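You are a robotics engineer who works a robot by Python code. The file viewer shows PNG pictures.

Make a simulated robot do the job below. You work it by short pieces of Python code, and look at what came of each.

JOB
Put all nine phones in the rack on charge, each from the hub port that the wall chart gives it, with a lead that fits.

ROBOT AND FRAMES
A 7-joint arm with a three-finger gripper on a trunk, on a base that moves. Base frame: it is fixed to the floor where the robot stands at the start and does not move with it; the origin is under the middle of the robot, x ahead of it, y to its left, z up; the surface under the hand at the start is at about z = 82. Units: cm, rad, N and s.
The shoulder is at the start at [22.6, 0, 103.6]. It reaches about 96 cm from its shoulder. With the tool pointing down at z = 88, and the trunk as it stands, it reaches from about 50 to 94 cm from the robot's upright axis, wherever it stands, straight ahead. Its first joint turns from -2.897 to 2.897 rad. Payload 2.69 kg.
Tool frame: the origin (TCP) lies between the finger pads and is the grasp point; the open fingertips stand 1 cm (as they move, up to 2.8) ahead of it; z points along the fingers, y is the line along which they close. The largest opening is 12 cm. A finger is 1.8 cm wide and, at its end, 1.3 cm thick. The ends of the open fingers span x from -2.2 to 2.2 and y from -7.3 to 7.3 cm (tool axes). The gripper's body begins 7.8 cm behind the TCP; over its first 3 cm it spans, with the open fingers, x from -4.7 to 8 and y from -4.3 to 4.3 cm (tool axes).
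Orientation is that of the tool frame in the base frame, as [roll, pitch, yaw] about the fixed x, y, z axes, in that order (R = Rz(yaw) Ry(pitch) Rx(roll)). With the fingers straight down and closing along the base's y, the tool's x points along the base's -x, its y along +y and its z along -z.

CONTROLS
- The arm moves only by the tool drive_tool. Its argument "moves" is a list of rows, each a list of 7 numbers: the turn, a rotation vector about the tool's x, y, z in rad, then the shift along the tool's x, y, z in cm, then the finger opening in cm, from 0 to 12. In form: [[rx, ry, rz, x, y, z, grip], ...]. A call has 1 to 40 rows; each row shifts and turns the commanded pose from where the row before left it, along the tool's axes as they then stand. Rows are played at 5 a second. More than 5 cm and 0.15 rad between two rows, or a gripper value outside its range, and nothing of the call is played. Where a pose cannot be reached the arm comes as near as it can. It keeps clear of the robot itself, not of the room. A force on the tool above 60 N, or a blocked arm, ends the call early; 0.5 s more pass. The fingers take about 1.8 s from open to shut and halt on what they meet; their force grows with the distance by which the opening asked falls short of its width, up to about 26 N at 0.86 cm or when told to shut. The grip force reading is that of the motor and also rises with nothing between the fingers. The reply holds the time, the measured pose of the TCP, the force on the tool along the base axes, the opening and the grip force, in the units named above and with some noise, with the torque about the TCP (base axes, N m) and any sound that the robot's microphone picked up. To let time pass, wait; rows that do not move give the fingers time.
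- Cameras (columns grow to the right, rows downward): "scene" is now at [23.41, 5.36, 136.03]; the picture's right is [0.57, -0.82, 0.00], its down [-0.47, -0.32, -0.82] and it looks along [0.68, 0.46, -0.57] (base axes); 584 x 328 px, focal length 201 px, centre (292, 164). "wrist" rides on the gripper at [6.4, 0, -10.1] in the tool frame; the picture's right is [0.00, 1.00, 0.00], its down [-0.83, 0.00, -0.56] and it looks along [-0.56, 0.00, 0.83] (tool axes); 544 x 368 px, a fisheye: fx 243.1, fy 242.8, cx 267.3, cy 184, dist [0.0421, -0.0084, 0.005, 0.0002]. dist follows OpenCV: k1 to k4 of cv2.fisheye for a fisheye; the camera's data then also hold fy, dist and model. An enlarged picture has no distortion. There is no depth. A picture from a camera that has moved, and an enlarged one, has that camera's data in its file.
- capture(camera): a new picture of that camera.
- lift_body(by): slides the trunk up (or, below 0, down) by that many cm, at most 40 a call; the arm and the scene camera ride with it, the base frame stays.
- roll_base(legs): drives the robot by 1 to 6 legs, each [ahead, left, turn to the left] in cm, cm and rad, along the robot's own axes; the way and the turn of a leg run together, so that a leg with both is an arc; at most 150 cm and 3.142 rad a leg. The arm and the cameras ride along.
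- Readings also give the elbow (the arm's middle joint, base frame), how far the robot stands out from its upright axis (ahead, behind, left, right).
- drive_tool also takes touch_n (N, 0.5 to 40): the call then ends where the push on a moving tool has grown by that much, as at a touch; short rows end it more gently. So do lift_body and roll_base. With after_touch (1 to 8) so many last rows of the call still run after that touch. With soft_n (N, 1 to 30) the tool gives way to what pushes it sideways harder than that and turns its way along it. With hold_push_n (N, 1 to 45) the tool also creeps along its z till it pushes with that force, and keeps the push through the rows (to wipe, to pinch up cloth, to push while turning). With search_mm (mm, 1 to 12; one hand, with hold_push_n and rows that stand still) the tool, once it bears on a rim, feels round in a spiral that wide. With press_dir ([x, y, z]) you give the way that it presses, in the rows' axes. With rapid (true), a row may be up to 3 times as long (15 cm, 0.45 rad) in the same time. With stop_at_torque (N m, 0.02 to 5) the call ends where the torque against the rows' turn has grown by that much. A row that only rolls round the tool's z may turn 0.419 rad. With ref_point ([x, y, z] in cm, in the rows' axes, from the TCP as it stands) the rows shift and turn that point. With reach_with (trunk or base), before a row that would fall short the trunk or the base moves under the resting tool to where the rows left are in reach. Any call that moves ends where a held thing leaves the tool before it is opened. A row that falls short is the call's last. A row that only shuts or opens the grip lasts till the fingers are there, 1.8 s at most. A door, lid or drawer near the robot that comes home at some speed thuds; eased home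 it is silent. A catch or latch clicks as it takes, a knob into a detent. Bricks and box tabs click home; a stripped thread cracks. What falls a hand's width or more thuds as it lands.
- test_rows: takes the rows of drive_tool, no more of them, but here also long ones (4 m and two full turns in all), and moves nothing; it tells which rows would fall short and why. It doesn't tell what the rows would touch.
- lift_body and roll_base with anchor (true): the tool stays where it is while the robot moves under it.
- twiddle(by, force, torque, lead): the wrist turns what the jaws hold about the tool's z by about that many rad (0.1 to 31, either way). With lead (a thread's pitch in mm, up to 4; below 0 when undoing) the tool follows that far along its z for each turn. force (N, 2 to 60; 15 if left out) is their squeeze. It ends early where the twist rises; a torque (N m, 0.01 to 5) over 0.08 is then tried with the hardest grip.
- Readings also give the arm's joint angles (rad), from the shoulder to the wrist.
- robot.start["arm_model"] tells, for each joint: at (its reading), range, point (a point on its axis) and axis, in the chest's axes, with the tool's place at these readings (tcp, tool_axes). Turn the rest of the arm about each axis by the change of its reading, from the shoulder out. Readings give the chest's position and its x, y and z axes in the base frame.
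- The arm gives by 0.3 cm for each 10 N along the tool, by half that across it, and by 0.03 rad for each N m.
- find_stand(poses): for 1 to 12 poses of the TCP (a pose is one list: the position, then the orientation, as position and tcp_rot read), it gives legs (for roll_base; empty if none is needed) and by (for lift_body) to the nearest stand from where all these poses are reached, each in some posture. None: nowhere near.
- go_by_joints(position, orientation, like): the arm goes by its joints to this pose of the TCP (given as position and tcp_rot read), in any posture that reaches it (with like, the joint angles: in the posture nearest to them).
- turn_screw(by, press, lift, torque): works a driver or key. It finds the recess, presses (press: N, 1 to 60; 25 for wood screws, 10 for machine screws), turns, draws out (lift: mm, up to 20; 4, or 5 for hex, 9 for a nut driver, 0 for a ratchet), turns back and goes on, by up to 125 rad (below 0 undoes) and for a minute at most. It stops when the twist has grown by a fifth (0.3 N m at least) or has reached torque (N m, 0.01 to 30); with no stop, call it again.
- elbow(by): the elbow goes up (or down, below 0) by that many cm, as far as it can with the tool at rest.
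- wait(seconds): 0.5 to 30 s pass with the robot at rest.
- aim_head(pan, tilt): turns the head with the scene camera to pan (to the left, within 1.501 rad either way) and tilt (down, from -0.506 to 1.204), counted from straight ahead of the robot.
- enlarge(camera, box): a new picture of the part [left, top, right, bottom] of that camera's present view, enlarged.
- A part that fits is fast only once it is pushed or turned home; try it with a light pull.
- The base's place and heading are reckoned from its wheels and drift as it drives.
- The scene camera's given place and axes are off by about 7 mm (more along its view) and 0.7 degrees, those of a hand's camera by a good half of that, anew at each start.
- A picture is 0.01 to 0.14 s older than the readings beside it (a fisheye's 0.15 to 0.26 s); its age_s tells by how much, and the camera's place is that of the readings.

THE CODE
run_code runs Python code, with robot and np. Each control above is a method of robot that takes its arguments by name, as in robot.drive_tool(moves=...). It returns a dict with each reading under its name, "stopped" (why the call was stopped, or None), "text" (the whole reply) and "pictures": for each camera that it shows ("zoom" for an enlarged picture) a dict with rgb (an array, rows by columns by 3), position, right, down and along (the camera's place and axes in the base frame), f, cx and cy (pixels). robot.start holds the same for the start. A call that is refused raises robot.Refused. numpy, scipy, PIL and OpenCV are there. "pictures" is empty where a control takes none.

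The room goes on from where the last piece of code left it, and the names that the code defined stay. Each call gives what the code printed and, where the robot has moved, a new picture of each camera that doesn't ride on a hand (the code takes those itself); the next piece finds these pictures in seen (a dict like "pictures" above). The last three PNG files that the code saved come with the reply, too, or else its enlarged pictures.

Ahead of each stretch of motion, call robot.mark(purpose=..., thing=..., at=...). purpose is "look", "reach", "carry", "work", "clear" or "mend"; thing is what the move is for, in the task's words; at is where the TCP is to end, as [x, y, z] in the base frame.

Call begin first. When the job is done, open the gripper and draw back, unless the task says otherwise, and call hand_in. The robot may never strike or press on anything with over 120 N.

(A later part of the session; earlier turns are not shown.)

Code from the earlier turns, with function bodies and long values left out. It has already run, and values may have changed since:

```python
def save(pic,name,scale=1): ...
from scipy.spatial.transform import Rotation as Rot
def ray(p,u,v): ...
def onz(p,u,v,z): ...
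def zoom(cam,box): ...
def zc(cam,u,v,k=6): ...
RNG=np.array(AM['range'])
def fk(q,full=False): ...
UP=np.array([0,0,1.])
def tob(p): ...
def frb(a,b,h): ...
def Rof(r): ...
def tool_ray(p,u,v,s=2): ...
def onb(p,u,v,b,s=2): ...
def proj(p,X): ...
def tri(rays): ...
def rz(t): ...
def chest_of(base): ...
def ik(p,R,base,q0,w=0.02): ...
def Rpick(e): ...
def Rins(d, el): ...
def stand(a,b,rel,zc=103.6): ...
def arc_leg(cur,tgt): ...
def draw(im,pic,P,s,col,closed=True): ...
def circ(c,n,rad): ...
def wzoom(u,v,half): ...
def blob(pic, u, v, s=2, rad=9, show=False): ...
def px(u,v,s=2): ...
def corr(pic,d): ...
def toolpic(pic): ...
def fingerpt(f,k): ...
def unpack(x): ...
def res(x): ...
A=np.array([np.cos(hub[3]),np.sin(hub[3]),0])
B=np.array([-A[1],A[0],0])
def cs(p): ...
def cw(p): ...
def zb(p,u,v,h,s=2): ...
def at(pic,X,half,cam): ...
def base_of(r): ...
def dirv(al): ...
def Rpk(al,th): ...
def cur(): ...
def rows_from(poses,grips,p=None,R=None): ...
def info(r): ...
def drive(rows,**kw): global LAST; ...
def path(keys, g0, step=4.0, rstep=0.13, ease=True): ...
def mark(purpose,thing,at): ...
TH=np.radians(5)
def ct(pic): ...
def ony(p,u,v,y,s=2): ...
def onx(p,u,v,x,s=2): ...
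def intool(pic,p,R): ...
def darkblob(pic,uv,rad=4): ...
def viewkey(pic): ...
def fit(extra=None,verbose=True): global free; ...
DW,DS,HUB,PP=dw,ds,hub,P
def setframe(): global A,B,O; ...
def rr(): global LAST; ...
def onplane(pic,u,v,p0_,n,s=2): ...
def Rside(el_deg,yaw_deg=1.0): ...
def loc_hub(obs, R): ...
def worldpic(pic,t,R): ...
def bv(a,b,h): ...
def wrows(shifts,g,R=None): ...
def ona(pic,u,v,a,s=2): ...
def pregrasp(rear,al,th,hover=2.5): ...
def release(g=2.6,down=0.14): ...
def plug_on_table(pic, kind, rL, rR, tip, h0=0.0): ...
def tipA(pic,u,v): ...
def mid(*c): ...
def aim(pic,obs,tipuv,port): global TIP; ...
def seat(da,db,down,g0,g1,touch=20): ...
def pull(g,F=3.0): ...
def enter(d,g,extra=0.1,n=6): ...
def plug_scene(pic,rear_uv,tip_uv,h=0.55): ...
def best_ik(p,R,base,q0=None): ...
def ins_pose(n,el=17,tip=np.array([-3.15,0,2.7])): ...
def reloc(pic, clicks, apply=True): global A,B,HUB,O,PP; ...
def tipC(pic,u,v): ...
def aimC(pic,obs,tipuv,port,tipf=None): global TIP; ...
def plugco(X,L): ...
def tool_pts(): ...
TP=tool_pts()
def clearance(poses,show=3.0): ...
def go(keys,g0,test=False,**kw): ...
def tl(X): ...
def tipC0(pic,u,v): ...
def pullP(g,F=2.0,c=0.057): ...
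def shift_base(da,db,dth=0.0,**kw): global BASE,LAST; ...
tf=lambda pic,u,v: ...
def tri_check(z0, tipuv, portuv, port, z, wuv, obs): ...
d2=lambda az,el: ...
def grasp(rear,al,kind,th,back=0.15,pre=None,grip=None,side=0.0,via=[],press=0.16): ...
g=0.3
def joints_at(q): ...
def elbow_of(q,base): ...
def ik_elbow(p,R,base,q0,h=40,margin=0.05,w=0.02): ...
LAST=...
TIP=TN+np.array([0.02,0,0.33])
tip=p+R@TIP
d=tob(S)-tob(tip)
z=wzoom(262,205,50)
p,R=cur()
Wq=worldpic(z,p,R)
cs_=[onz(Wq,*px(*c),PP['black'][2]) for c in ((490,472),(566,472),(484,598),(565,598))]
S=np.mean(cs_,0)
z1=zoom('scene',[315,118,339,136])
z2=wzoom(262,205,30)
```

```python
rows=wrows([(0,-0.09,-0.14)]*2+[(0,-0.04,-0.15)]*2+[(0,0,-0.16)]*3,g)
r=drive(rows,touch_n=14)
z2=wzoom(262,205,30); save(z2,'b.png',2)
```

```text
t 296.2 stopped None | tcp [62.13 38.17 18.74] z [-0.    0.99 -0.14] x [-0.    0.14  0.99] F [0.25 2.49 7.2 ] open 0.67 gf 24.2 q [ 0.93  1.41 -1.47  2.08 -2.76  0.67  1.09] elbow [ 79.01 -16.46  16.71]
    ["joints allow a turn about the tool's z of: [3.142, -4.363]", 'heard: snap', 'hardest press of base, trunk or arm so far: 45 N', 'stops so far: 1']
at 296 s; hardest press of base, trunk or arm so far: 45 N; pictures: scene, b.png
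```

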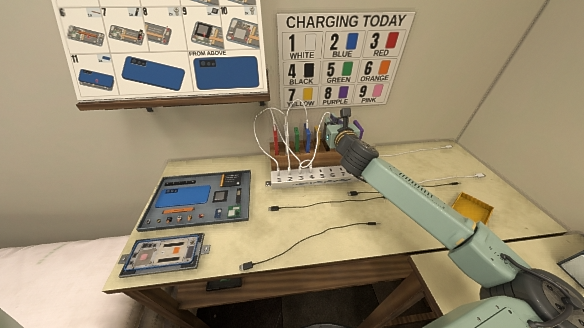

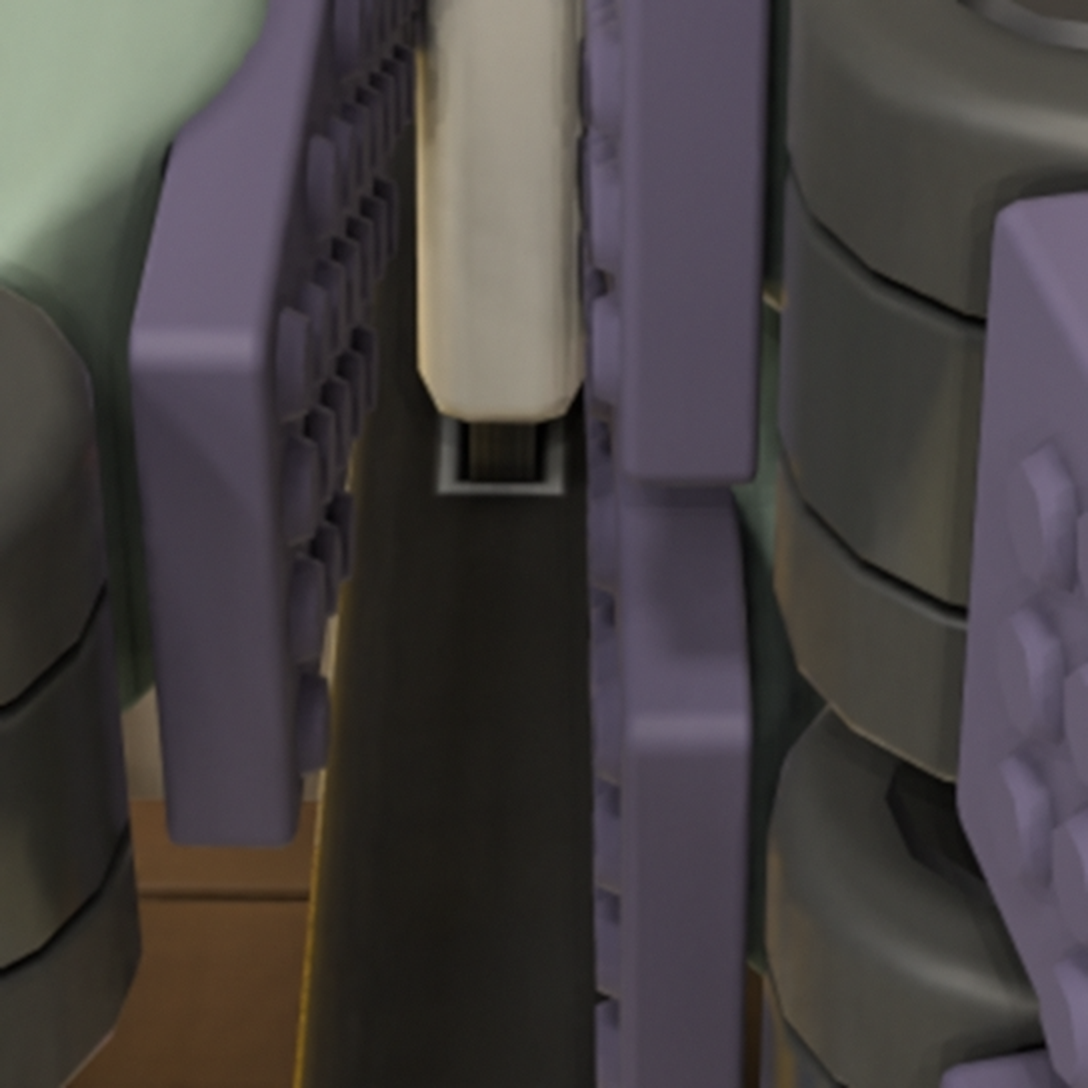

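```python
rr(); info(LAST)
z2=wzoom(262,205,30); save(z2,'b.png',2)
```

```text
t 296.7 stopped None | tcp [62.09 38.17 18.7 ] z [ 0.    0.99 -0.14] x [-0.    0.14  0.99] F [-0.95  2.93  6.7 ] open 0.67 gf 24.4 q [ 0.93  1.41 -1.47  2.08 -2.76  0.67  1.09] elbow [ 79.01 -16.46  16.71]
    ['mean force: [1.1, 1.9, 7.27]', 'hardest press of base, trunk or arm so far: 45 N', 'stops so far: 1']
at 297 s; hardest press of base, trunk or arm so far: 45 N; pictures: scene, b.png
```

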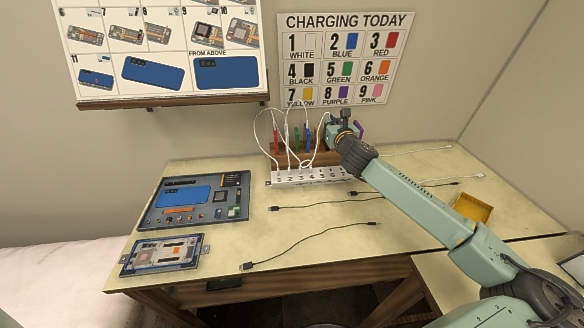

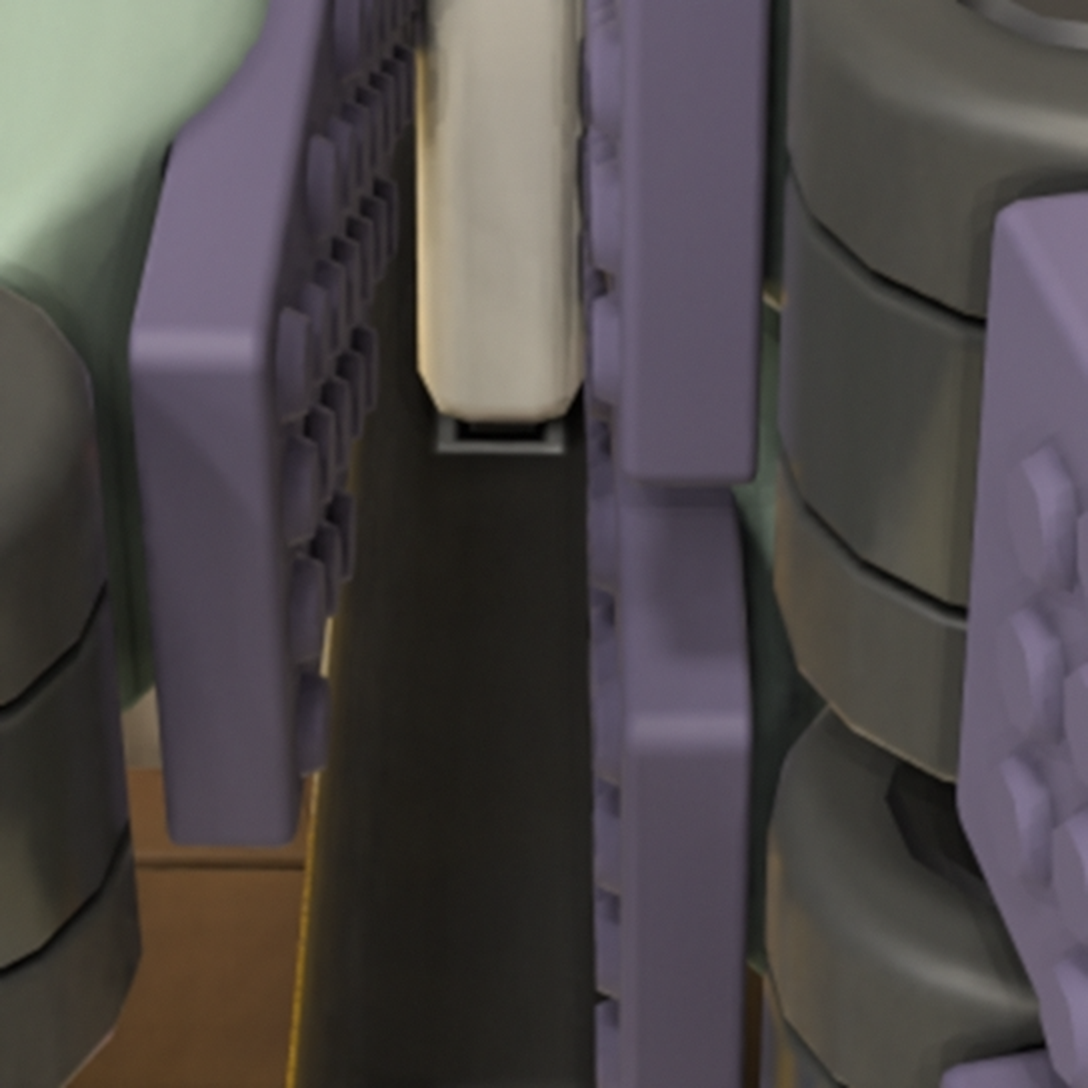

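```python
r=drive(wrows([(0,-0.03,-0.12)]*3+[(0,0,0)],g),touch_n=8); rr(); info(LAST)
z2=wzoom(262,205,30); save(z2,'b.png',2)
```

```text
t 297.6 stopped None | tcp [62.04 38.11 18.57] z [ 0.    0.99 -0.14] x [-0.    0.14  0.99] F [-0.21  2.68 10.6 ] open 0.67 gf 24.0 q [ 0.93  1.38 -1.46  2.09 -2.76  0.67  1.06] elbow [ 78.74 -16.66  15.54]
    ["joints allow a turn about the tool's z of: [3.142, -4.363]", 'hardest press of base, trunk or arm so far: 45 N', 'stops so far: 1']
t 298.1 stopped None | tcp [62.03 38.11 18.53] z [-0.    0.99 -0.14] x [-0.    0.14  0.99] F [ 0.55  2.78 10.8 ] open 0.67 gf 24.0 q [ 0.93  1.38 -1.46  2.09 -2.76  0.67  1.06] elbow [ 78.59 -17.02  15.1 ]
    ['mean force: [1.69, 2.83, 10.31]', 'hardest press of base, trunk or arm so far: 45 N', 'stops so far: 1']
at 298 s; hardest press of base, trunk or arm so far: 45 N; pictures: scene, b.png
```

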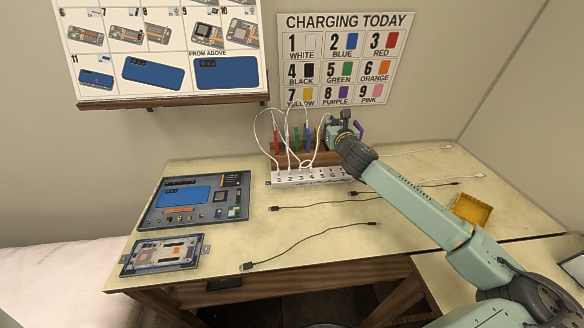

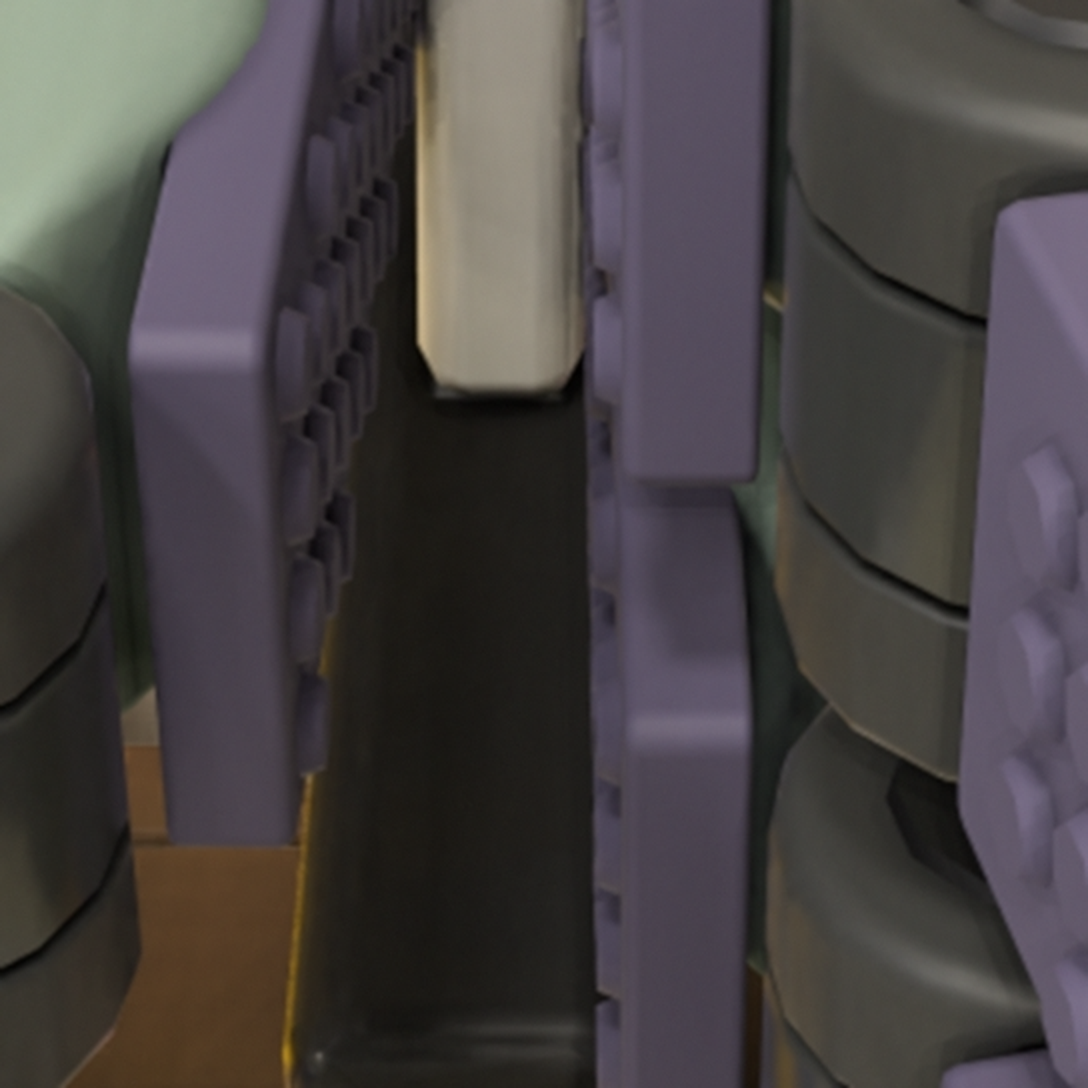

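```python
f=10.3; up=(f+2)*0.057
drive(wrows([(0,0.07,up/2),(0,0.07,up/2),(0,0,0),(0,0,0)],g))
z2=wzoom(262,205,30); save(z2,'b.png',2)
release(1.8,0.1)
zs=zoom('scene',[230,160,450,280]); save(zs,'a.png',2)
```

```text
t 299.0 stopped None | tcp [62.11 38.26 18.54] z [ 0.    0.99 -0.16] x [0.   0.16 0.99] F [-0.53  0.5  -2.3 ] open 0.67 gf 24.1 q [ 0.93  1.4  -1.45  2.09 -2.73  0.68  1.06] elbow [ 78.78 -16.47  15.76]
    ['mean force: [-0.36, -0.12, -1.86]', "joints allow a turn about the tool's z of: [3.142, -4.363]", 'hardest press of base, trunk or arm so far: 45 N', 'stops so far: 1']
t 299.5 stopped None | tcp [62.17 38.29 18.71] z [ 0.    0.99 -0.16] x [0.   0.16 0.99] F [ 0.63 -0.09  0.  ] open 1.8 gf 0.9 q [ 0.93  1.4  -1.45  2.08 -2.73  0.68  1.06] elbow [ 78.99 -16.34  16.13]
    ["joints allow a turn about the tool's z of: [3.142, -4.363]", 'hardest press of base, trunk or arm so far: 45 N', 'stops so far: 1']
at 300 s; hardest press of base, trunk or arm so far: 45 N; pictures: scene, b.png, a.png
```

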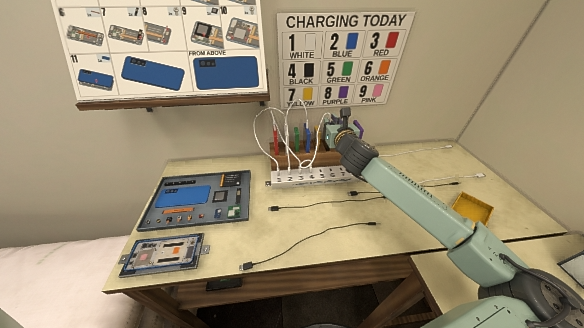

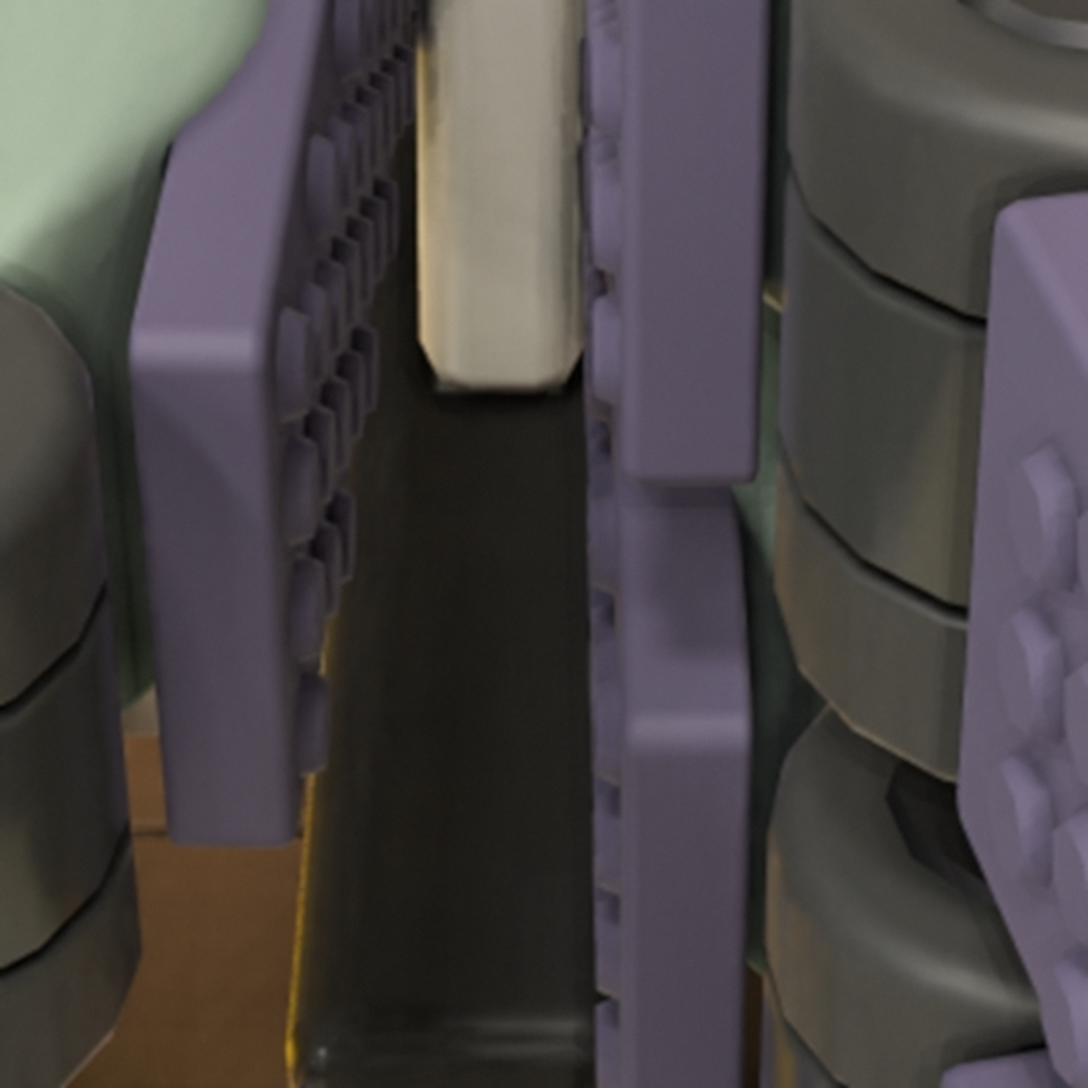

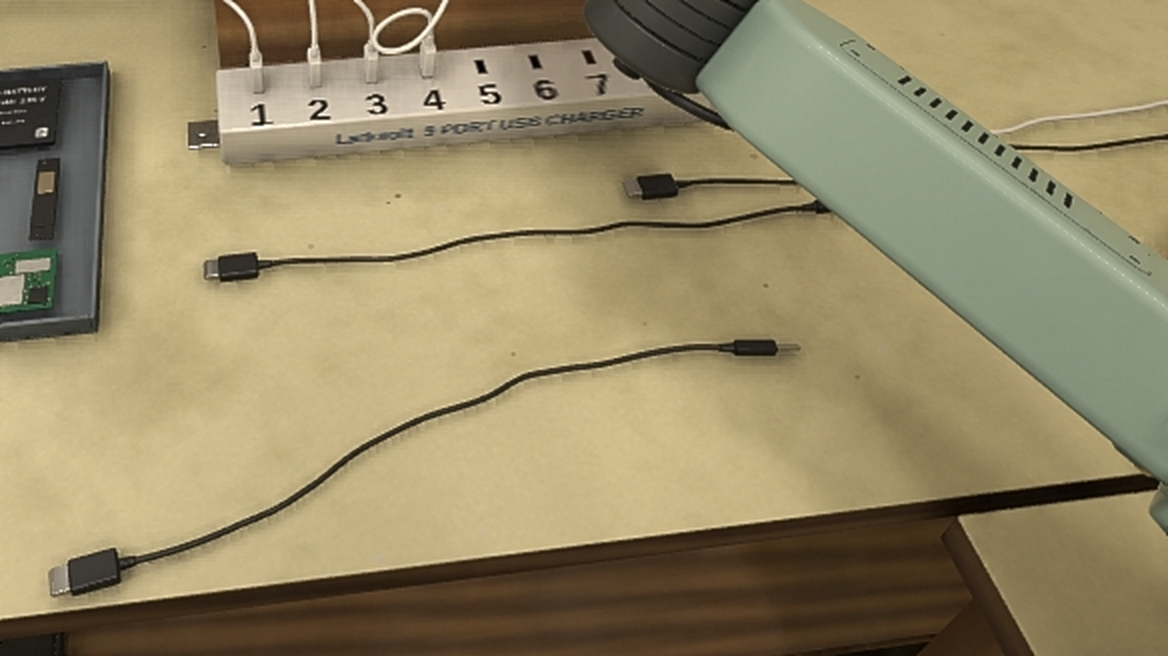

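```python
def jac(q):
    pp,RR,pts,axs=fk(q,True); return pp,RR,np.r_[np.cross(axs,pp-pts).T,axs.T]
def follow(poses,q,base,W=None,margin=0.1,sub=3,start=None):
    c,Rc=chest_of(base); W=np.ones(7) if W is None else np.array(W,float); out=[]; q=np.array(q,float)
    for (p1,R1) in poses:
        pl=Rc.T@(p1-c); Rl=Rc.T@R1
        for it in range(12):
            pp,RR,J=jac(q); e=np.r_[pl-pp,Rot.from_matrix(Rl@RR.T).as_rotvec()]
            S=np.diag([1,1,1,25,25,25]); e=S@e; J=S@J
            if np.linalg.norm(e)<0.01: break
            e=e*min(1,1.5/np.linalg.norm(e)); w=1/W.copy()
            for k in range(3):
                dq=w*(J.T@np.linalg.solve(J@np.diag(w)@J.T+0.05*np.eye(6),e))
                bad=((q+dq<RNG[:,0]+margin)&(dq<0))|((q+dq>RNG[:,1]-margin)&(dq>0))
                if not (bad&(w>1e-3)).any(): break
                w[bad]=1e-4
            q=np.clip(q+dq,RNG[:,0],RNG[:,1])
        out.append((q.copy(),elbow_of(q,base),np.linalg.norm(e)))
    return out
def path_from(q,base,keys,**kw):
    global LAST
    c,Rc=chest_of(base); pp,RR=fk(np.array(q)); keep=LAST
    LAST=dict(keep); LAST['position']=c+Rc@pp; LAST['tcp_rot']=Rot.from_matrix(Rc@RR).as_euler('xyz')
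    try: return path(keys,1.0,**kw)[0]
    finally: LAST=keep
bOld=stand(41.91,-42.46,-0.546,103.84)
def kq(q,base=bOld):
    c,Rc=chest_of(base); pp,RR=fk(np.array(q)); return (c+Rc@pp,Rc@RR,1.0)
T=[((0.13,1.35,-0.83,0.82,-0.96,1.73,-1.26),[(frb(61,40.7,21),Rside(17),1),(frb(68,36,25),d2(150,32),1),(frb(79,33,21),d2(90,60),1),(frb(84,34,13),d2(30,88),1)],(0.45,1.61,-1.41,0.96,-1.54,1.73,1.58)),
   ((1.14,1.87,-1.13,1.23,-0.53,2.01,-1.28),[(frb(80,12,28),d2(175,40),1),(frb(68,22,17),d2(179,28),1)],(0.58,1.31,-1.42,1.4,-0.62,1.36,-1.4)),
   ((0.58,1.28,-1.43,1.36,-0.64,1.38,-1.44),[(frb(60.5,31,8),Rside(17),1),(frb(65,24,13),Rside(42,10),1)],(0.9,1.93,-1.58,2.08,-1.28,1.44,-0.43)),
   ((0.88,1.84,-1.56,2.11,-1.36,1.49,-0.55),[(frb(66.5,17.5,12),d2(140,70),1)],(1.18,1.67,-1.29,2.37,-1.71,0.81,0.49)),
   ((0.5,1.73,-1.45,2.51,-1.32,1.54,1.16),[(frb(52,14,16),d2(135,65),1),(frb(60,30,24),Rside(28),1)],(0.13,1.36,-0.82,0.84,-0.96,1.71,-1.23)),
   ((0.48,1.58,-1.43,1.,-1.56,1.69,1.64),[(frb(88,34,15),d2(15,78),1),(frb(93,32,28),d2(55,58),1),(frb(94,27,37),d2(105,48),1),(frb(90,15,37),d2(145,45),1)],(1.14,1.87,-1.13,1.23,-0.53,2.01,-1.28))]
for W in (None,[3,3,2,2,1,1,1],[1,1,1,1,.2,.2,.2]):
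  print(W)
  for qa,ks,qb in T:
    o=follow(path_from(qa,bOld,ks+[kq(qb)]),qa,bOld,W); print('  pred %.1f true %.1f min %.1f'%(o[-1][1][2],elbow_of(np.array(qb),bOld)[2],min(x[1][2] for x in o)),o[-1][0],np.array(qb))
```

```text
None
  pred 23.8 true 23.7 min 17.3 [ 0.45  1.61 -1.41  0.96 -1.54  1.73  1.58] [ 0.45  1.61 -1.41  0.96 -1.54  1.73  1.58]
  pred 13.0 true 13.0 min 13.0 [ 0.58  1.31 -1.42  1.4  -0.62  1.36 -1.4 ] [ 0.58  1.31 -1.42  1.4  -0.62  1.36 -1.4 ]
  pred 38.5 true 34.4 min 12.4 [ 0.89  2.06 -1.66  2.08 -1.19  1.31 -0.47] [ 0.9   1.93 -1.58  2.08 -1.28  1.44 -0.43]
  pred 26.6 true 26.3 min 26.6 [ 1.18  1.68 -1.29  2.37 -1.71  0.8   0.49] [ 1.18  1.67 -1.29  2.37 -1.71  0.81  0.49]
  pred 16.6 true 16.6 min 15.1 [ 0.13  1.36 -0.82  0.84 -0.96  1.71 -1.23] [ 0.13  1.36 -0.82  0.84 -0.96  1.71 -1.23]
  pred 39.4 true 33.8 min 23.7 [ 1.21  2.07 -1.4   1.23 -0.32  1.92 -1.48] [ 1.14  1.87 -1.13  1.23 -0.53  2.01 -1.28]
[3, 3, 2, 2, 1, 1, 1]
  pred 20.7 true 23.7 min 16.4 [ 0.42  1.51 -1.21  0.96 -1.75  1.84  1.57] [ 0.45  1.61 -1.41  0.96 -1.54  1.73  1.58]
  pred 16.6 true 13.0 min 16.6 [ 0.59  1.43 -1.56  1.4  -0.46  1.3  -1.5 ] [ 0.58  1.31 -1.42  1.4  -0.62  1.36 -1.4 ]
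  pred 28.0 true 34.4 min 12.4 [ 0.89  1.73 -1.47  2.08 -1.4   1.63 -0.38] [ 0.9   1.93 -1.58  2.08 -1.28  1.44 -0.43]
  pred 29.7 true 26.3 min 29.7 [ 1.21  1.77 -1.33  2.37 -1.68  0.71  0.51] [ 1.18  1.67 -1.29  2.37 -1.71  0.81  0.49]
  pred 19.1 true 16.6 min 18.9 [ 0.2   1.45 -1.08  0.84 -0.72  1.63 -1.3 ] [ 0.13  1.36 -0.82  0.84 -0.96  1.71 -1.23]
  pred 39.3 true 33.8 min 23.6 [ 1.21  2.06 -1.39  1.23 -0.32  1.93 -1.48] [ 1.14  1.87 -1.13  1.23 -0.53  2.01 -1.28]
[1, 1, 1, 1, 0.2, 0.2, 0.2]
  pred 20.8 true 23.7 min 16.0 [ 0.42  1.51 -1.21  0.96 -1.74  1.83  1.57] [ 0.45  1.61 -1.41  0.96 -1.54  1.73  1.58]
  pred 15.8 true 13.0 min 15.8 [ 0.59  1.4  -1.53  1.4  -0.49  1.31 -1.48] [ 0.58  1.31 -1.42  1.4  -0.62  1.36 -1.4 ]
  pred 24.4 true 34.4 min 12.4 [ 0.88  1.63 -1.41  2.08 -1.46  1.74 -0.37] [ 0.9   1.93 -1.58  2.08 -1.28  1.44 -0.43]
  pred 32.1 true 26.3 min 31.7 [ 1.22  1.84 -1.35  2.37 -1.66  0.63  0.52] [ 1.18  1.67 -1.29  2.37 -1.71  0.81  0.49]
  pred 20.2 true 16.6 min 20.2 [ 0.22  1.49 -1.19  0.84 -0.61  1.6  -1.34] [ 0.13  1.36 -0.82  0.84 -0.96  1.71 -1.23]
  pred 39.4 true 33.8 min 23.6 [ 1.21  2.07 -1.4   1.23 -0.31  1.92 -1.48] [ 1.14  1.87 -1.13  1.23 -0.53  2.01 -1.28]
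at 300 s; hardest press of base, trunk or arm so far: 45 N; pictures: none, as the robot has not moved
```

```python
S0=cs(robot.start['pictures']['scene']); print(zb(S0,820,362,0),zb(S0,1062,525,0),[zb(S0,836,308,h) for h in (10,12,14)], zb(S0,655,392,0))
def elbow_check(poses,q=None,base=None):
    q=np.array(LAST['joint angles']) if q is None else q; base=base_of(LAST) if base is None else base
    res=[]
    for m in (0.08,0.22):
        o=follow(poses,q,base,margin=m); E=np.array([x[1] for x in o]); Q=np.array([x[0] for x in o])
        print(' elbow min h %.1f (row %d) max a %.0f end'%(E[:,2].min(),E[:,2].argmin(),E[:,0].max()),E[-1],'q',Q[-1],'min limit gap',np.minimum(Q-RNG[:,0],RNG[:,1]-Q).min(0),'err %.2f'%max(x[2] for x in o)); res.append(E[:,2].min())
    return min(res)
def go(keys,g0,test=False,emin=10.8,**kw):
    poses,gr=path(keys,g0,**kw); rows=rows_from(poses,gr); c=clearance(poses); eh=elbow_check(poses)
    t=robot.test_rows(moves=rows[:40]); print(len(rows),'rows; test:',t['text'])
    if test: return rows
    if 'every row' not in t['text'] or min(v[0] for v in c.values())<0.05 or eh<emin: raise RuntimeError('not run')
    for i in range(0,len(rows),40):
        r=drive(rows[i:i+40])
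        if r['stopped']: break
    return r
def info(r):
    p=np.array(r['position']); R=Rof(r); Mb=np.c_[A,B,UP]
    print('t',r['time'],'stopped',r['stopped'],'| tcp',tob(p),'z',Mb.T@R[:,2],'x',Mb.T@R[:,0],'F',Mb.T@np.array(r['wrist_force']),'open',r['opening'],'gf',r['grip_force'],'q',np.array(r['joint angles']),'elbow',tob(r['elbow']))
    extra=[l for l in r['text'].split('\n') if l.split(':')[0] not in ('time','position','tcp_rot','wrist_force','torque','opening','grip_force','joint angles','elbow','trunk travel left (down, up)','robot x, y, heading','stands out','chest position','chest axes','head pan, tilt',"joints allow a turn about the tool's z of") and l not in ('hardest press of base, trunk or arm so far: 45 N','stops so far: 1') and not l.startswith('stopped in row')]
    if extra: print('   ',extra)
zh=zoom('scene',[265,160,345,190]); save(zh,'a.png',2)
zc_=zoom('scene',[245,95,345,180]); save(zc_,'b.png',2)
```

```text
[112.11  -6.92   0.  ] [112.68 -45.48   0.  ] [array([116.47,  -3.17,  10.  ]), array([113. ,  -5.1,  12. ]), array([109.53,  -7.03,  14.  ])] [75.96 -0.24  0.  ]
at 300 s; hardest press of base, trunk or arm so far: 45 N; pictures: a.png, b.png
```

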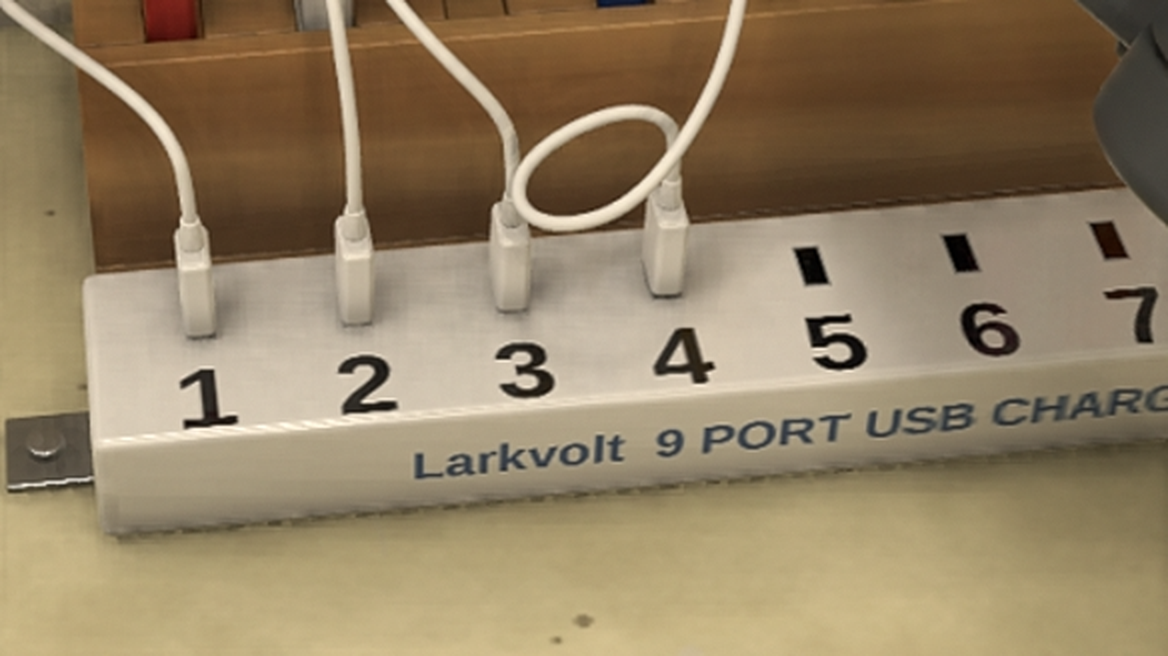

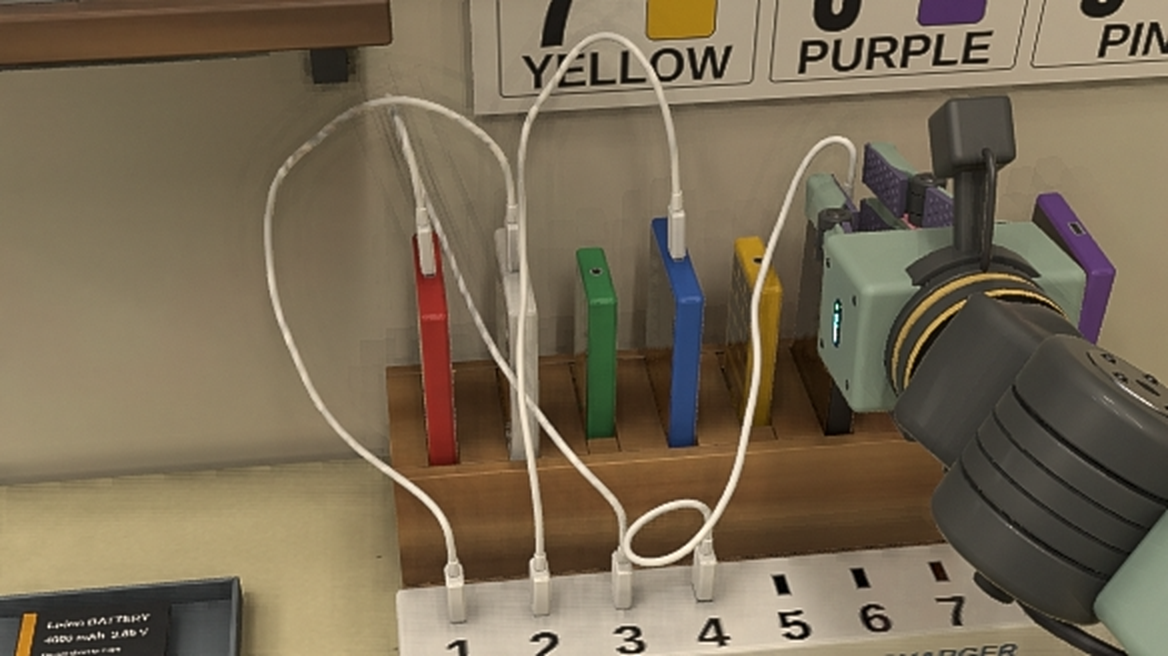

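```python
qpick=np.array([0.88,1.84,-1.56,2.11,-1.36,1.49,-0.55]); TK=np.array([-3.9,0,2.85])
def try_front(name,az,el,base,qs=None):
    R0=d2(170,95); q0,e=ik(frb(75,17,3),R0,base,qpick)
    Rf=d2(az,el); pfin=PP[name]-1.4*UP-Rf@TK; a=tob(pfin)
    ks=[(frb(70,18,12),d2(150,75),1),(pfin+bv(2,0,5)-11*Rf[:,2],d2(az+10,el+25),1),(pfin+3*UP-1.5*Rf[:,2],Rf,1),(pfin,Rf,1)]
    ps=path_from(q0,base,ks); o=follow(ps,q0,base,margin=0.15); c=clearance_q([(pfin,Rf)])
    return 'h%.0f e%.1f q5 %.1f q6 %.1f'%(min(x[1][2] for x in o),max(x[2] for x in o),o[-1][0][4],o[-1][0][5])
def clearance_q(poses): return None
for bb in ((32,-42.4),(42,-42.4),(44,-34)):
    base=stand(*bb,-0.546,103.84); print(bb)
    for name in ('green','yellow','orange'):
        for el in (8,12,16):
            print('  ',name,el,' | '.join('az%d '%az+try_front(name,az,el,base) for az in (90,102,115,135)))
```

```text
(32, -42.4)
   green 8 az90 h3 e1.5 q5 -2.8 q6 1.0 | az102 h13 e0.0 q5 -2.7 q6 0.7 | az115 h17 e0.0 q5 -2.2 q6 0.3 | az135 h11 e0.0 q5 -1.0 q6 0.6
   green 12 az90 h9 e1.5 q5 -2.8 q6 1.1 | az102 h19 e0.0 q5 -2.6 q6 0.6 | az115 h21 e0.0 q5 -2.1 q6 0.3 | az135 h14 e0.0 q5 -1.0 q6 0.7
   green 16 az90 h22 e0.0 q5 -2.7 q6 1.0 | az102 h24 e0.0 q5 -2.5 q6 0.6 | az115 h25 e0.0 q5 -2.0 q6 0.3 | az135 h16 e0.0 q5 -1.1 q6 0.7
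   yellow 8 az90 h0 e0.0 q5 -2.7 q6 1.0 | az102 h14 e0.0 q5 -2.5 q6 0.5 | az115 h18 e0.0 q5 -1.5 q6 0.2 | az135 h11 e0.0 q5 -0.9 q6 0.8
   yellow 12 az90 h16 e0.0 q5 -2.7 q6 0.8 | az102 h18 e0.0 q5 -2.4 q6 0.5 | az115 h20 e0.0 q5 -1.5 q6 0.3 | az135 h13 e0.0 q5 -0.9 q6 0.8
   yellow 16 az90 h24 e0.0 q5 -2.6 q6 0.7 | az102 h23 e0.0 q5 -2.3 q6 0.5 | az115 h22 e0.0 q5 -1.5 q6 0.4 | az135 h15 e0.0 q5 -1.0 q6 0.8
   orange 8 az90 h14 e0.0 q5 -2.5 q6 0.5 | az102 h19 e0.0 q5 -1.8 q6 0.2 | az115 h12 e0.0 q5 -1.1 q6 0.6 | az135 h13 e0.0 q5 -0.8 q6 1.1
   orange 12 az90 h18 e0.0 q5 -2.5 q6 0.5 | az102 h22 e0.0 q5 -1.7 q6 0.3 | az115 h14 e0.0 q5 -1.1 q6 0.6 | az135 h14 e0.0 q5 -0.8 q6 1.1
   orange 16 az90 h22 e0.0 q5 -2.4 q6 0.5 | az102 h23 e0.0 q5 -1.6 q6 0.3 | az115 h16 e0.0 q5 -1.1 q6 0.6 | az135 h16 e0.0 q5 -0.8 q6 1.1
(42, -42.4)
   green 8 az90 h30 e1.5 q5 -2.9 q6 1.2 | az102 h-5 e1.5 q5 -2.8 q6 1.1 | az115 h13 e0.0 q5 -2.6 q6 0.6 | az135 h13 e0.0 q5 -1.3 q6 0.4
   green 12 az90 h30 e0.3 q5 -2.9 q6 1.1 | az102 h5 e0.1 q5 -2.7 q6 1.1 | az115 h17 e0.0 q5 -2.5 q6 0.6 | az135 h16 e0.0 q5 -1.3 q6 0.5
   green 16 az90 h30 e0.0 q5 -2.7 q6 1.1 | az102 h25 e0.0 q5 -2.7 q6 0.8 | az115 h22 e0.0 q5 -2.4 q6 0.6 | az135 h18 e0.0 q5 -1.3 q6 0.5
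   yellow 8 az90 h-2 e1.5 q5 -2.8 q6 1.1 | az102 h9 e0.0 q5 -2.7 q6 0.8 | az115 h14 e0.0 q5 -2.3 q6 0.4 | az135 h10 e0.0 q5 -1.1 q6 0.6
   yellow 12 az90 h12 e1.5 q5 -2.7 q6 1.1 | az102 h18 e0.0 q5 -2.7 q6 0.7 | az115 h18 e0.0 q5 -2.2 q6 0.4 | az135 h13 e0.0 q5 -1.2 q6 0.6
   yellow 16 az90 h21 e0.0 q5 -2.7 q6 1.0 | az102 h23 e0.0 q5 -2.6 q6 0.7 | az115 h21 e0.0 q5 -2.1 q6 0.4 | az135 h15 e0.0 q5 -1.2 q6 0.7
   orange 8 az90 h4 e0.0 q5 -2.7 q6 0.9 | az102 h13 e0.0 q5 -2.4 q6 0.5 | az115 h14 e0.0 q5 -1.5 q6 0.4 | az135 h10 e0.0 q5 -0.9 q6 0.9
   orange 12 az90 h18 e0.0 q5 -2.7 q6 0.8 | az102 h16 e0.0 q5 -2.3 q6 0.5 | az115 h16 e0.0 q5 -1.5 q6 0.4 | az135 h12 e0.0 q5 -1.0 q6 0.9
   orange 16 az90 h22 e0.0 q5 -2.6 q6 0.7 | az102 h20 e0.0 q5 -2.2 q6 0.5 | az115 h18 e0.0 q5 -1.5 q6 0.5 | az135 h14 e0.0 q5 -1.0 q6 0.9
(44, -34)
   green 8 az90 h31 e1.2 q5 -2.9 q6 1.3 | az102 h-3 e1.5 q5 -2.8 q6 1.2 | az115 h13 e0.0 q5 -2.7 q6 0.7 | az135 h17 e0.0 q5 -1.5 q6 0.3
   green 12 az90 h31 e0.0 q5 -2.8 q6 1.3 | az102 h2 e1.5 q5 -2.8 q6 1.2 | az115 h18 e0.0 q5 -2.6 q6 0.7 | az135 h20 e0.0 q5 -1.5 q6 0.3
   green 16 az90 h31 e0.0 q5 -2.7 q6 1.2 | az102 h24 e0.0 q5 -2.7 q6 1.0 | az115 h23 e0.0 q5 -2.5 q6 0.7 | az135 h23 e0.0 q5 -1.5 q6 0.3
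   yellow 8 az90 h6 e1.5 q5 -2.9 q6 1.2 | az102 h5 e0.0 q5 -2.7 q6 0.9 | az115 h12 e0.0 q5 -2.4 q6 0.5 | az135 h10 e0.0 q5 -1.2 q6 0.5
   yellow 12 az90 h5 e1.5 q5 -2.8 q6 1.3 | az102 h16 e0.0 q5 -2.7 q6 0.9 | az115 h17 e0.0 q5 -2.3 q6 0.5 | az135 h13 e0.0 q5 -1.2 q6 0.6
   yellow 16 az90 h20 e0.3 q5 -2.7 q6 1.2 | az102 h24 e0.0 q5 -2.6 q6 0.8 | az115 h21 e0.0 q5 -2.3 q6 0.5 | az135 h16 e0.0 q5 -1.2 q6 0.6
   orange 8 az90 h2 e0.0 q5 -2.7 q6 1.0 | az102 h11 e0.0 q5 -2.4 q6 0.6 | az115 h14 e0.0 q5 -1.6 q6 0.4 | az135 h8 e0.0 q5 -1.0 q6 0.8
   orange 12 az90 h16 e0.0 q5 -2.7 q6 0.9 | az102 h15 e0.0 q5 -2.4 q6 0.6 | az115 h17 e0.0 q5 -1.6 q6 0.4 | az135 h10 e0.0 q5 -1.0 q6 0.8
   orange 16 az90 h23 e0.0 q5 -2.6 q6 0.8 | az102 h20 e0.0 q5 -2.3 q6 0.6 | az115 h19 e0.0 q5 -1.6 q6 0.4 | az135 h12 e0.0 q5 -1.0 q6 0.9
at 300 s; hardest press of base, trunk or arm so far: 45 N; pictures: none, as the robot has not moved
```

```python
print(np.round(TP,1))
zs=zoom('scene',[260,195,300,220]); save(zs,'a.png',2)
```

```text
[[ -2.2   0.    2.8   0. ]
 [ -2.2   0.8  -2.5   0. ]
 [ -2.2   2.3   2.8   0. ]
 [ -2.2   3.1  -2.5   0. ]
 [  2.2   0.    2.8   0. ]
 [  2.2   0.8  -2.5   0. ]
 [  2.2   2.3   2.8   0. ]
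 [  2.2   3.1  -2.5   0. ]
 [ -0.9  -2.3   2.8   0. ]
 [ -0.9  -3.2  -2.5   0. ]
 [  0.9  -2.3   2.8   0. ]
 [  0.9  -3.2  -2.5   0. ]
 [ -2.6  -4.3  -8.    0. ]
 [ -2.6   4.3  -8.    0. ]
 [  2.6  -4.3  -8.    0. ]
 [  2.6   4.3  -8.    0. ]
 [ -4.7  -2.5  -8.    0. ]
 [ -4.7   2.5  -8.    0. ]
 [ -2.6  -4.3 -10.8   0. ]
 [ -2.6   4.3 -10.8   0. ]
 [  2.6  -4.3 -10.8   0. ]
 [  2.6   4.3 -10.8   0. ]
 [ -4.7  -2.5 -10.8   0. ]
 [ -4.7   2.5 -10.8   0. ]
 [ -2.6  -4.3 -13.6   0. ]
 [ -2.6   4.3 -13.6   0. ]
 [  2.6  -4.3 -13.6   0. ]
 [  2.6   4.3 -13.6   0. ]
 [ -4.7  -2.5 -13.6   0. ]
 [ -4.7   2.5 -13.6   0. ]
 [  7.    0.  -11.    2.3]
 [  0.    0.  -16.    3.7]
 [  0.    0.  -19.    4.2]
 [  0.    0.  -23.5   4.6]]
at 300 s; hardest press of base, trunk or arm so far: 45 N; pictures: a.png
```

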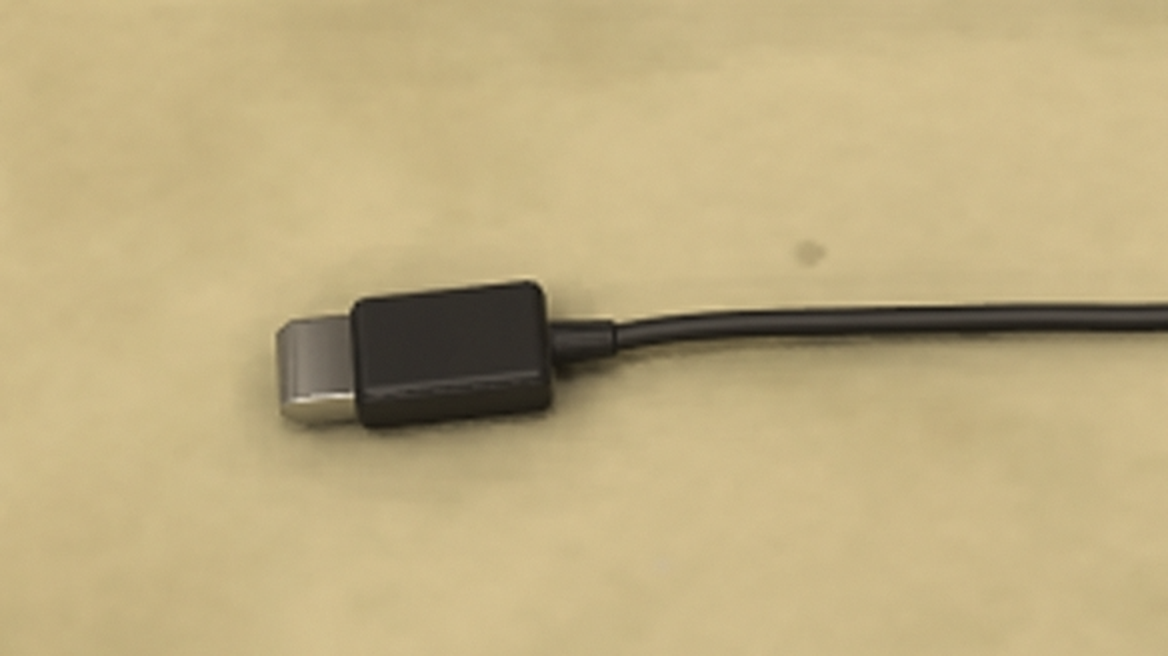

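```python
reloc(zh,{'h5':(813,266),'h6':(960,253),'h7':(1108,240)},apply=False)
rear,al=plug_scene(zs,(546,328),(278,368),0.75)
pp,Rp=pregrasp(rear,al,TH,2.5)
p,R=cur()
keys=[(p-4.5*R[:,2]+0.6*UP,d2(90,12),1.8),(frb(59,24,18),d2(85,38),2.3),(frb(50,17,12),d2(50,75),2.3),(pp+bv(1,-0.5,2.5),d2(np.degrees(al)%360-180+8,93),2.3),(pp,Rp,2.3)]
rows=go(keys,1.8,test=True,rstep=0.145)
```

```text
drift a,b 0.2576694390869801 -0.01952506977208852 turn deg 0.23918382556779677 res 0.6364707995313097
rear [42.1  18.8   0.75] tip [38.87 18.73  0.6 ] len 3.23 az -178.7
clearance {'shelf': (1.5, 16), 'phones': (1.0, 0), 'table': (2.5, 18)} of 19
 elbow min h 17.4 (row 0) max a 80 end [71.21 -4.51 35.98] q [ 0.53  1.98 -1.62  2.07 -1.17  1.27  2.48] min limit gap [1.72 0.11 0.95 0.18 0.19 0.58 0.52] err 0.01
 elbow min h 17.4 (row 0) max a 80 end [72.47 -3.88 32.15] q [ 0.53  1.86 -1.55  2.07 -1.25  1.38  2.52] min limit gap [1.72 0.22 1.02 0.18 0.19 0.47 0.48] err 0.01
19 rows; test: every row is in reach
at 300 s; hardest press of base, trunk or arm so far: 45 N; pictures: scene
```

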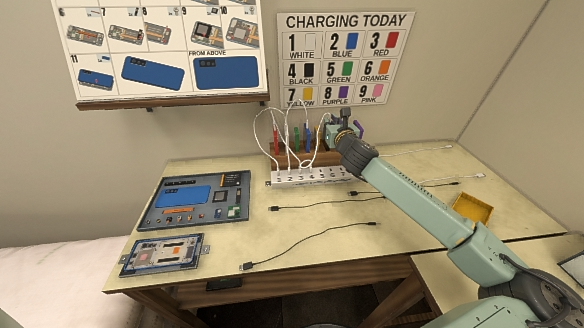

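```python
def shift_model(da,db):
    global PP,HUB
    v=bv(da,db,0); PP={n:X+v for n,X in PP.items()}; HUB=HUB.copy(); HUB[:3]+=v; setframe()
shift_model(0.24,0.0); print(tob(PP['h5']))
rear,al=plug_scene(zs,(546,328),(278,368),0.75)
pp,Rp=pregrasp(rear,al,TH,2.2)
keys=[(p-4.5*R[:,2]+0.6*UP,d2(90,12),1.8),(frb(59,24,18),d2(85,38),2.3),(frb(51,16.5,11),d2(50,75),2.3),(pp+bv(2,-1,1.8),d2(np.degrees(al)%360-180+10,93),2.3),(pp,Rp,2.3)]
mark('reach',"hub plug of a black lead, for port 5",pp-2.2*UP)
go(keys,1.8,rstep=0.145); rr()
z=wzoom(262,160,45); save(z,'b.png',2)
z1=zoom('scene',[265,100,355,150]); save(z1,'a.png',2)
```

```text
[58.   31.    3.41]
rear [41.86 18.8   0.75] tip [38.63 18.73  0.6 ] len 3.23 az -178.7
clearance {'shelf': (1.6, 18), 'phones': (1.0, 0), 'table': (2.2, 18)} of 19
 elbow min h 17.4 (row 0) max a 80 end [71.08 -4.4  35.62] q [ 0.53  1.97 -1.62  2.07 -1.18  1.27  2.48] min limit gap [1.72 0.13 0.95 0.17 0.19 0.59 0.52] err 0.01
 elbow min h 17.4 (row 0) max a 80 end [72.16 -3.89 32.36] q [ 0.53  1.87 -1.56  2.07 -1.25  1.37  2.52] min limit gap [1.72 0.22 1.01 0.17 0.19 0.5  0.48] err 0.01
19 rows; test: every row is in reach
t 303.8 stopped None | tcp [42.35 18.8   5.11] z [-0.09 -0.   -1.  ] x [ 1.    0.02 -0.09] F [0.29 0.29 1.  ] open 2.26 gf 0.1 q [ 0.52  1.81 -1.53  2.07 -1.29  1.42  2.54] elbow [72.84 -3.61 30.36]
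at 304 s; hardest press of base, trunk or arm so far: 45 N; pictures: scene, b.png, a.png
```

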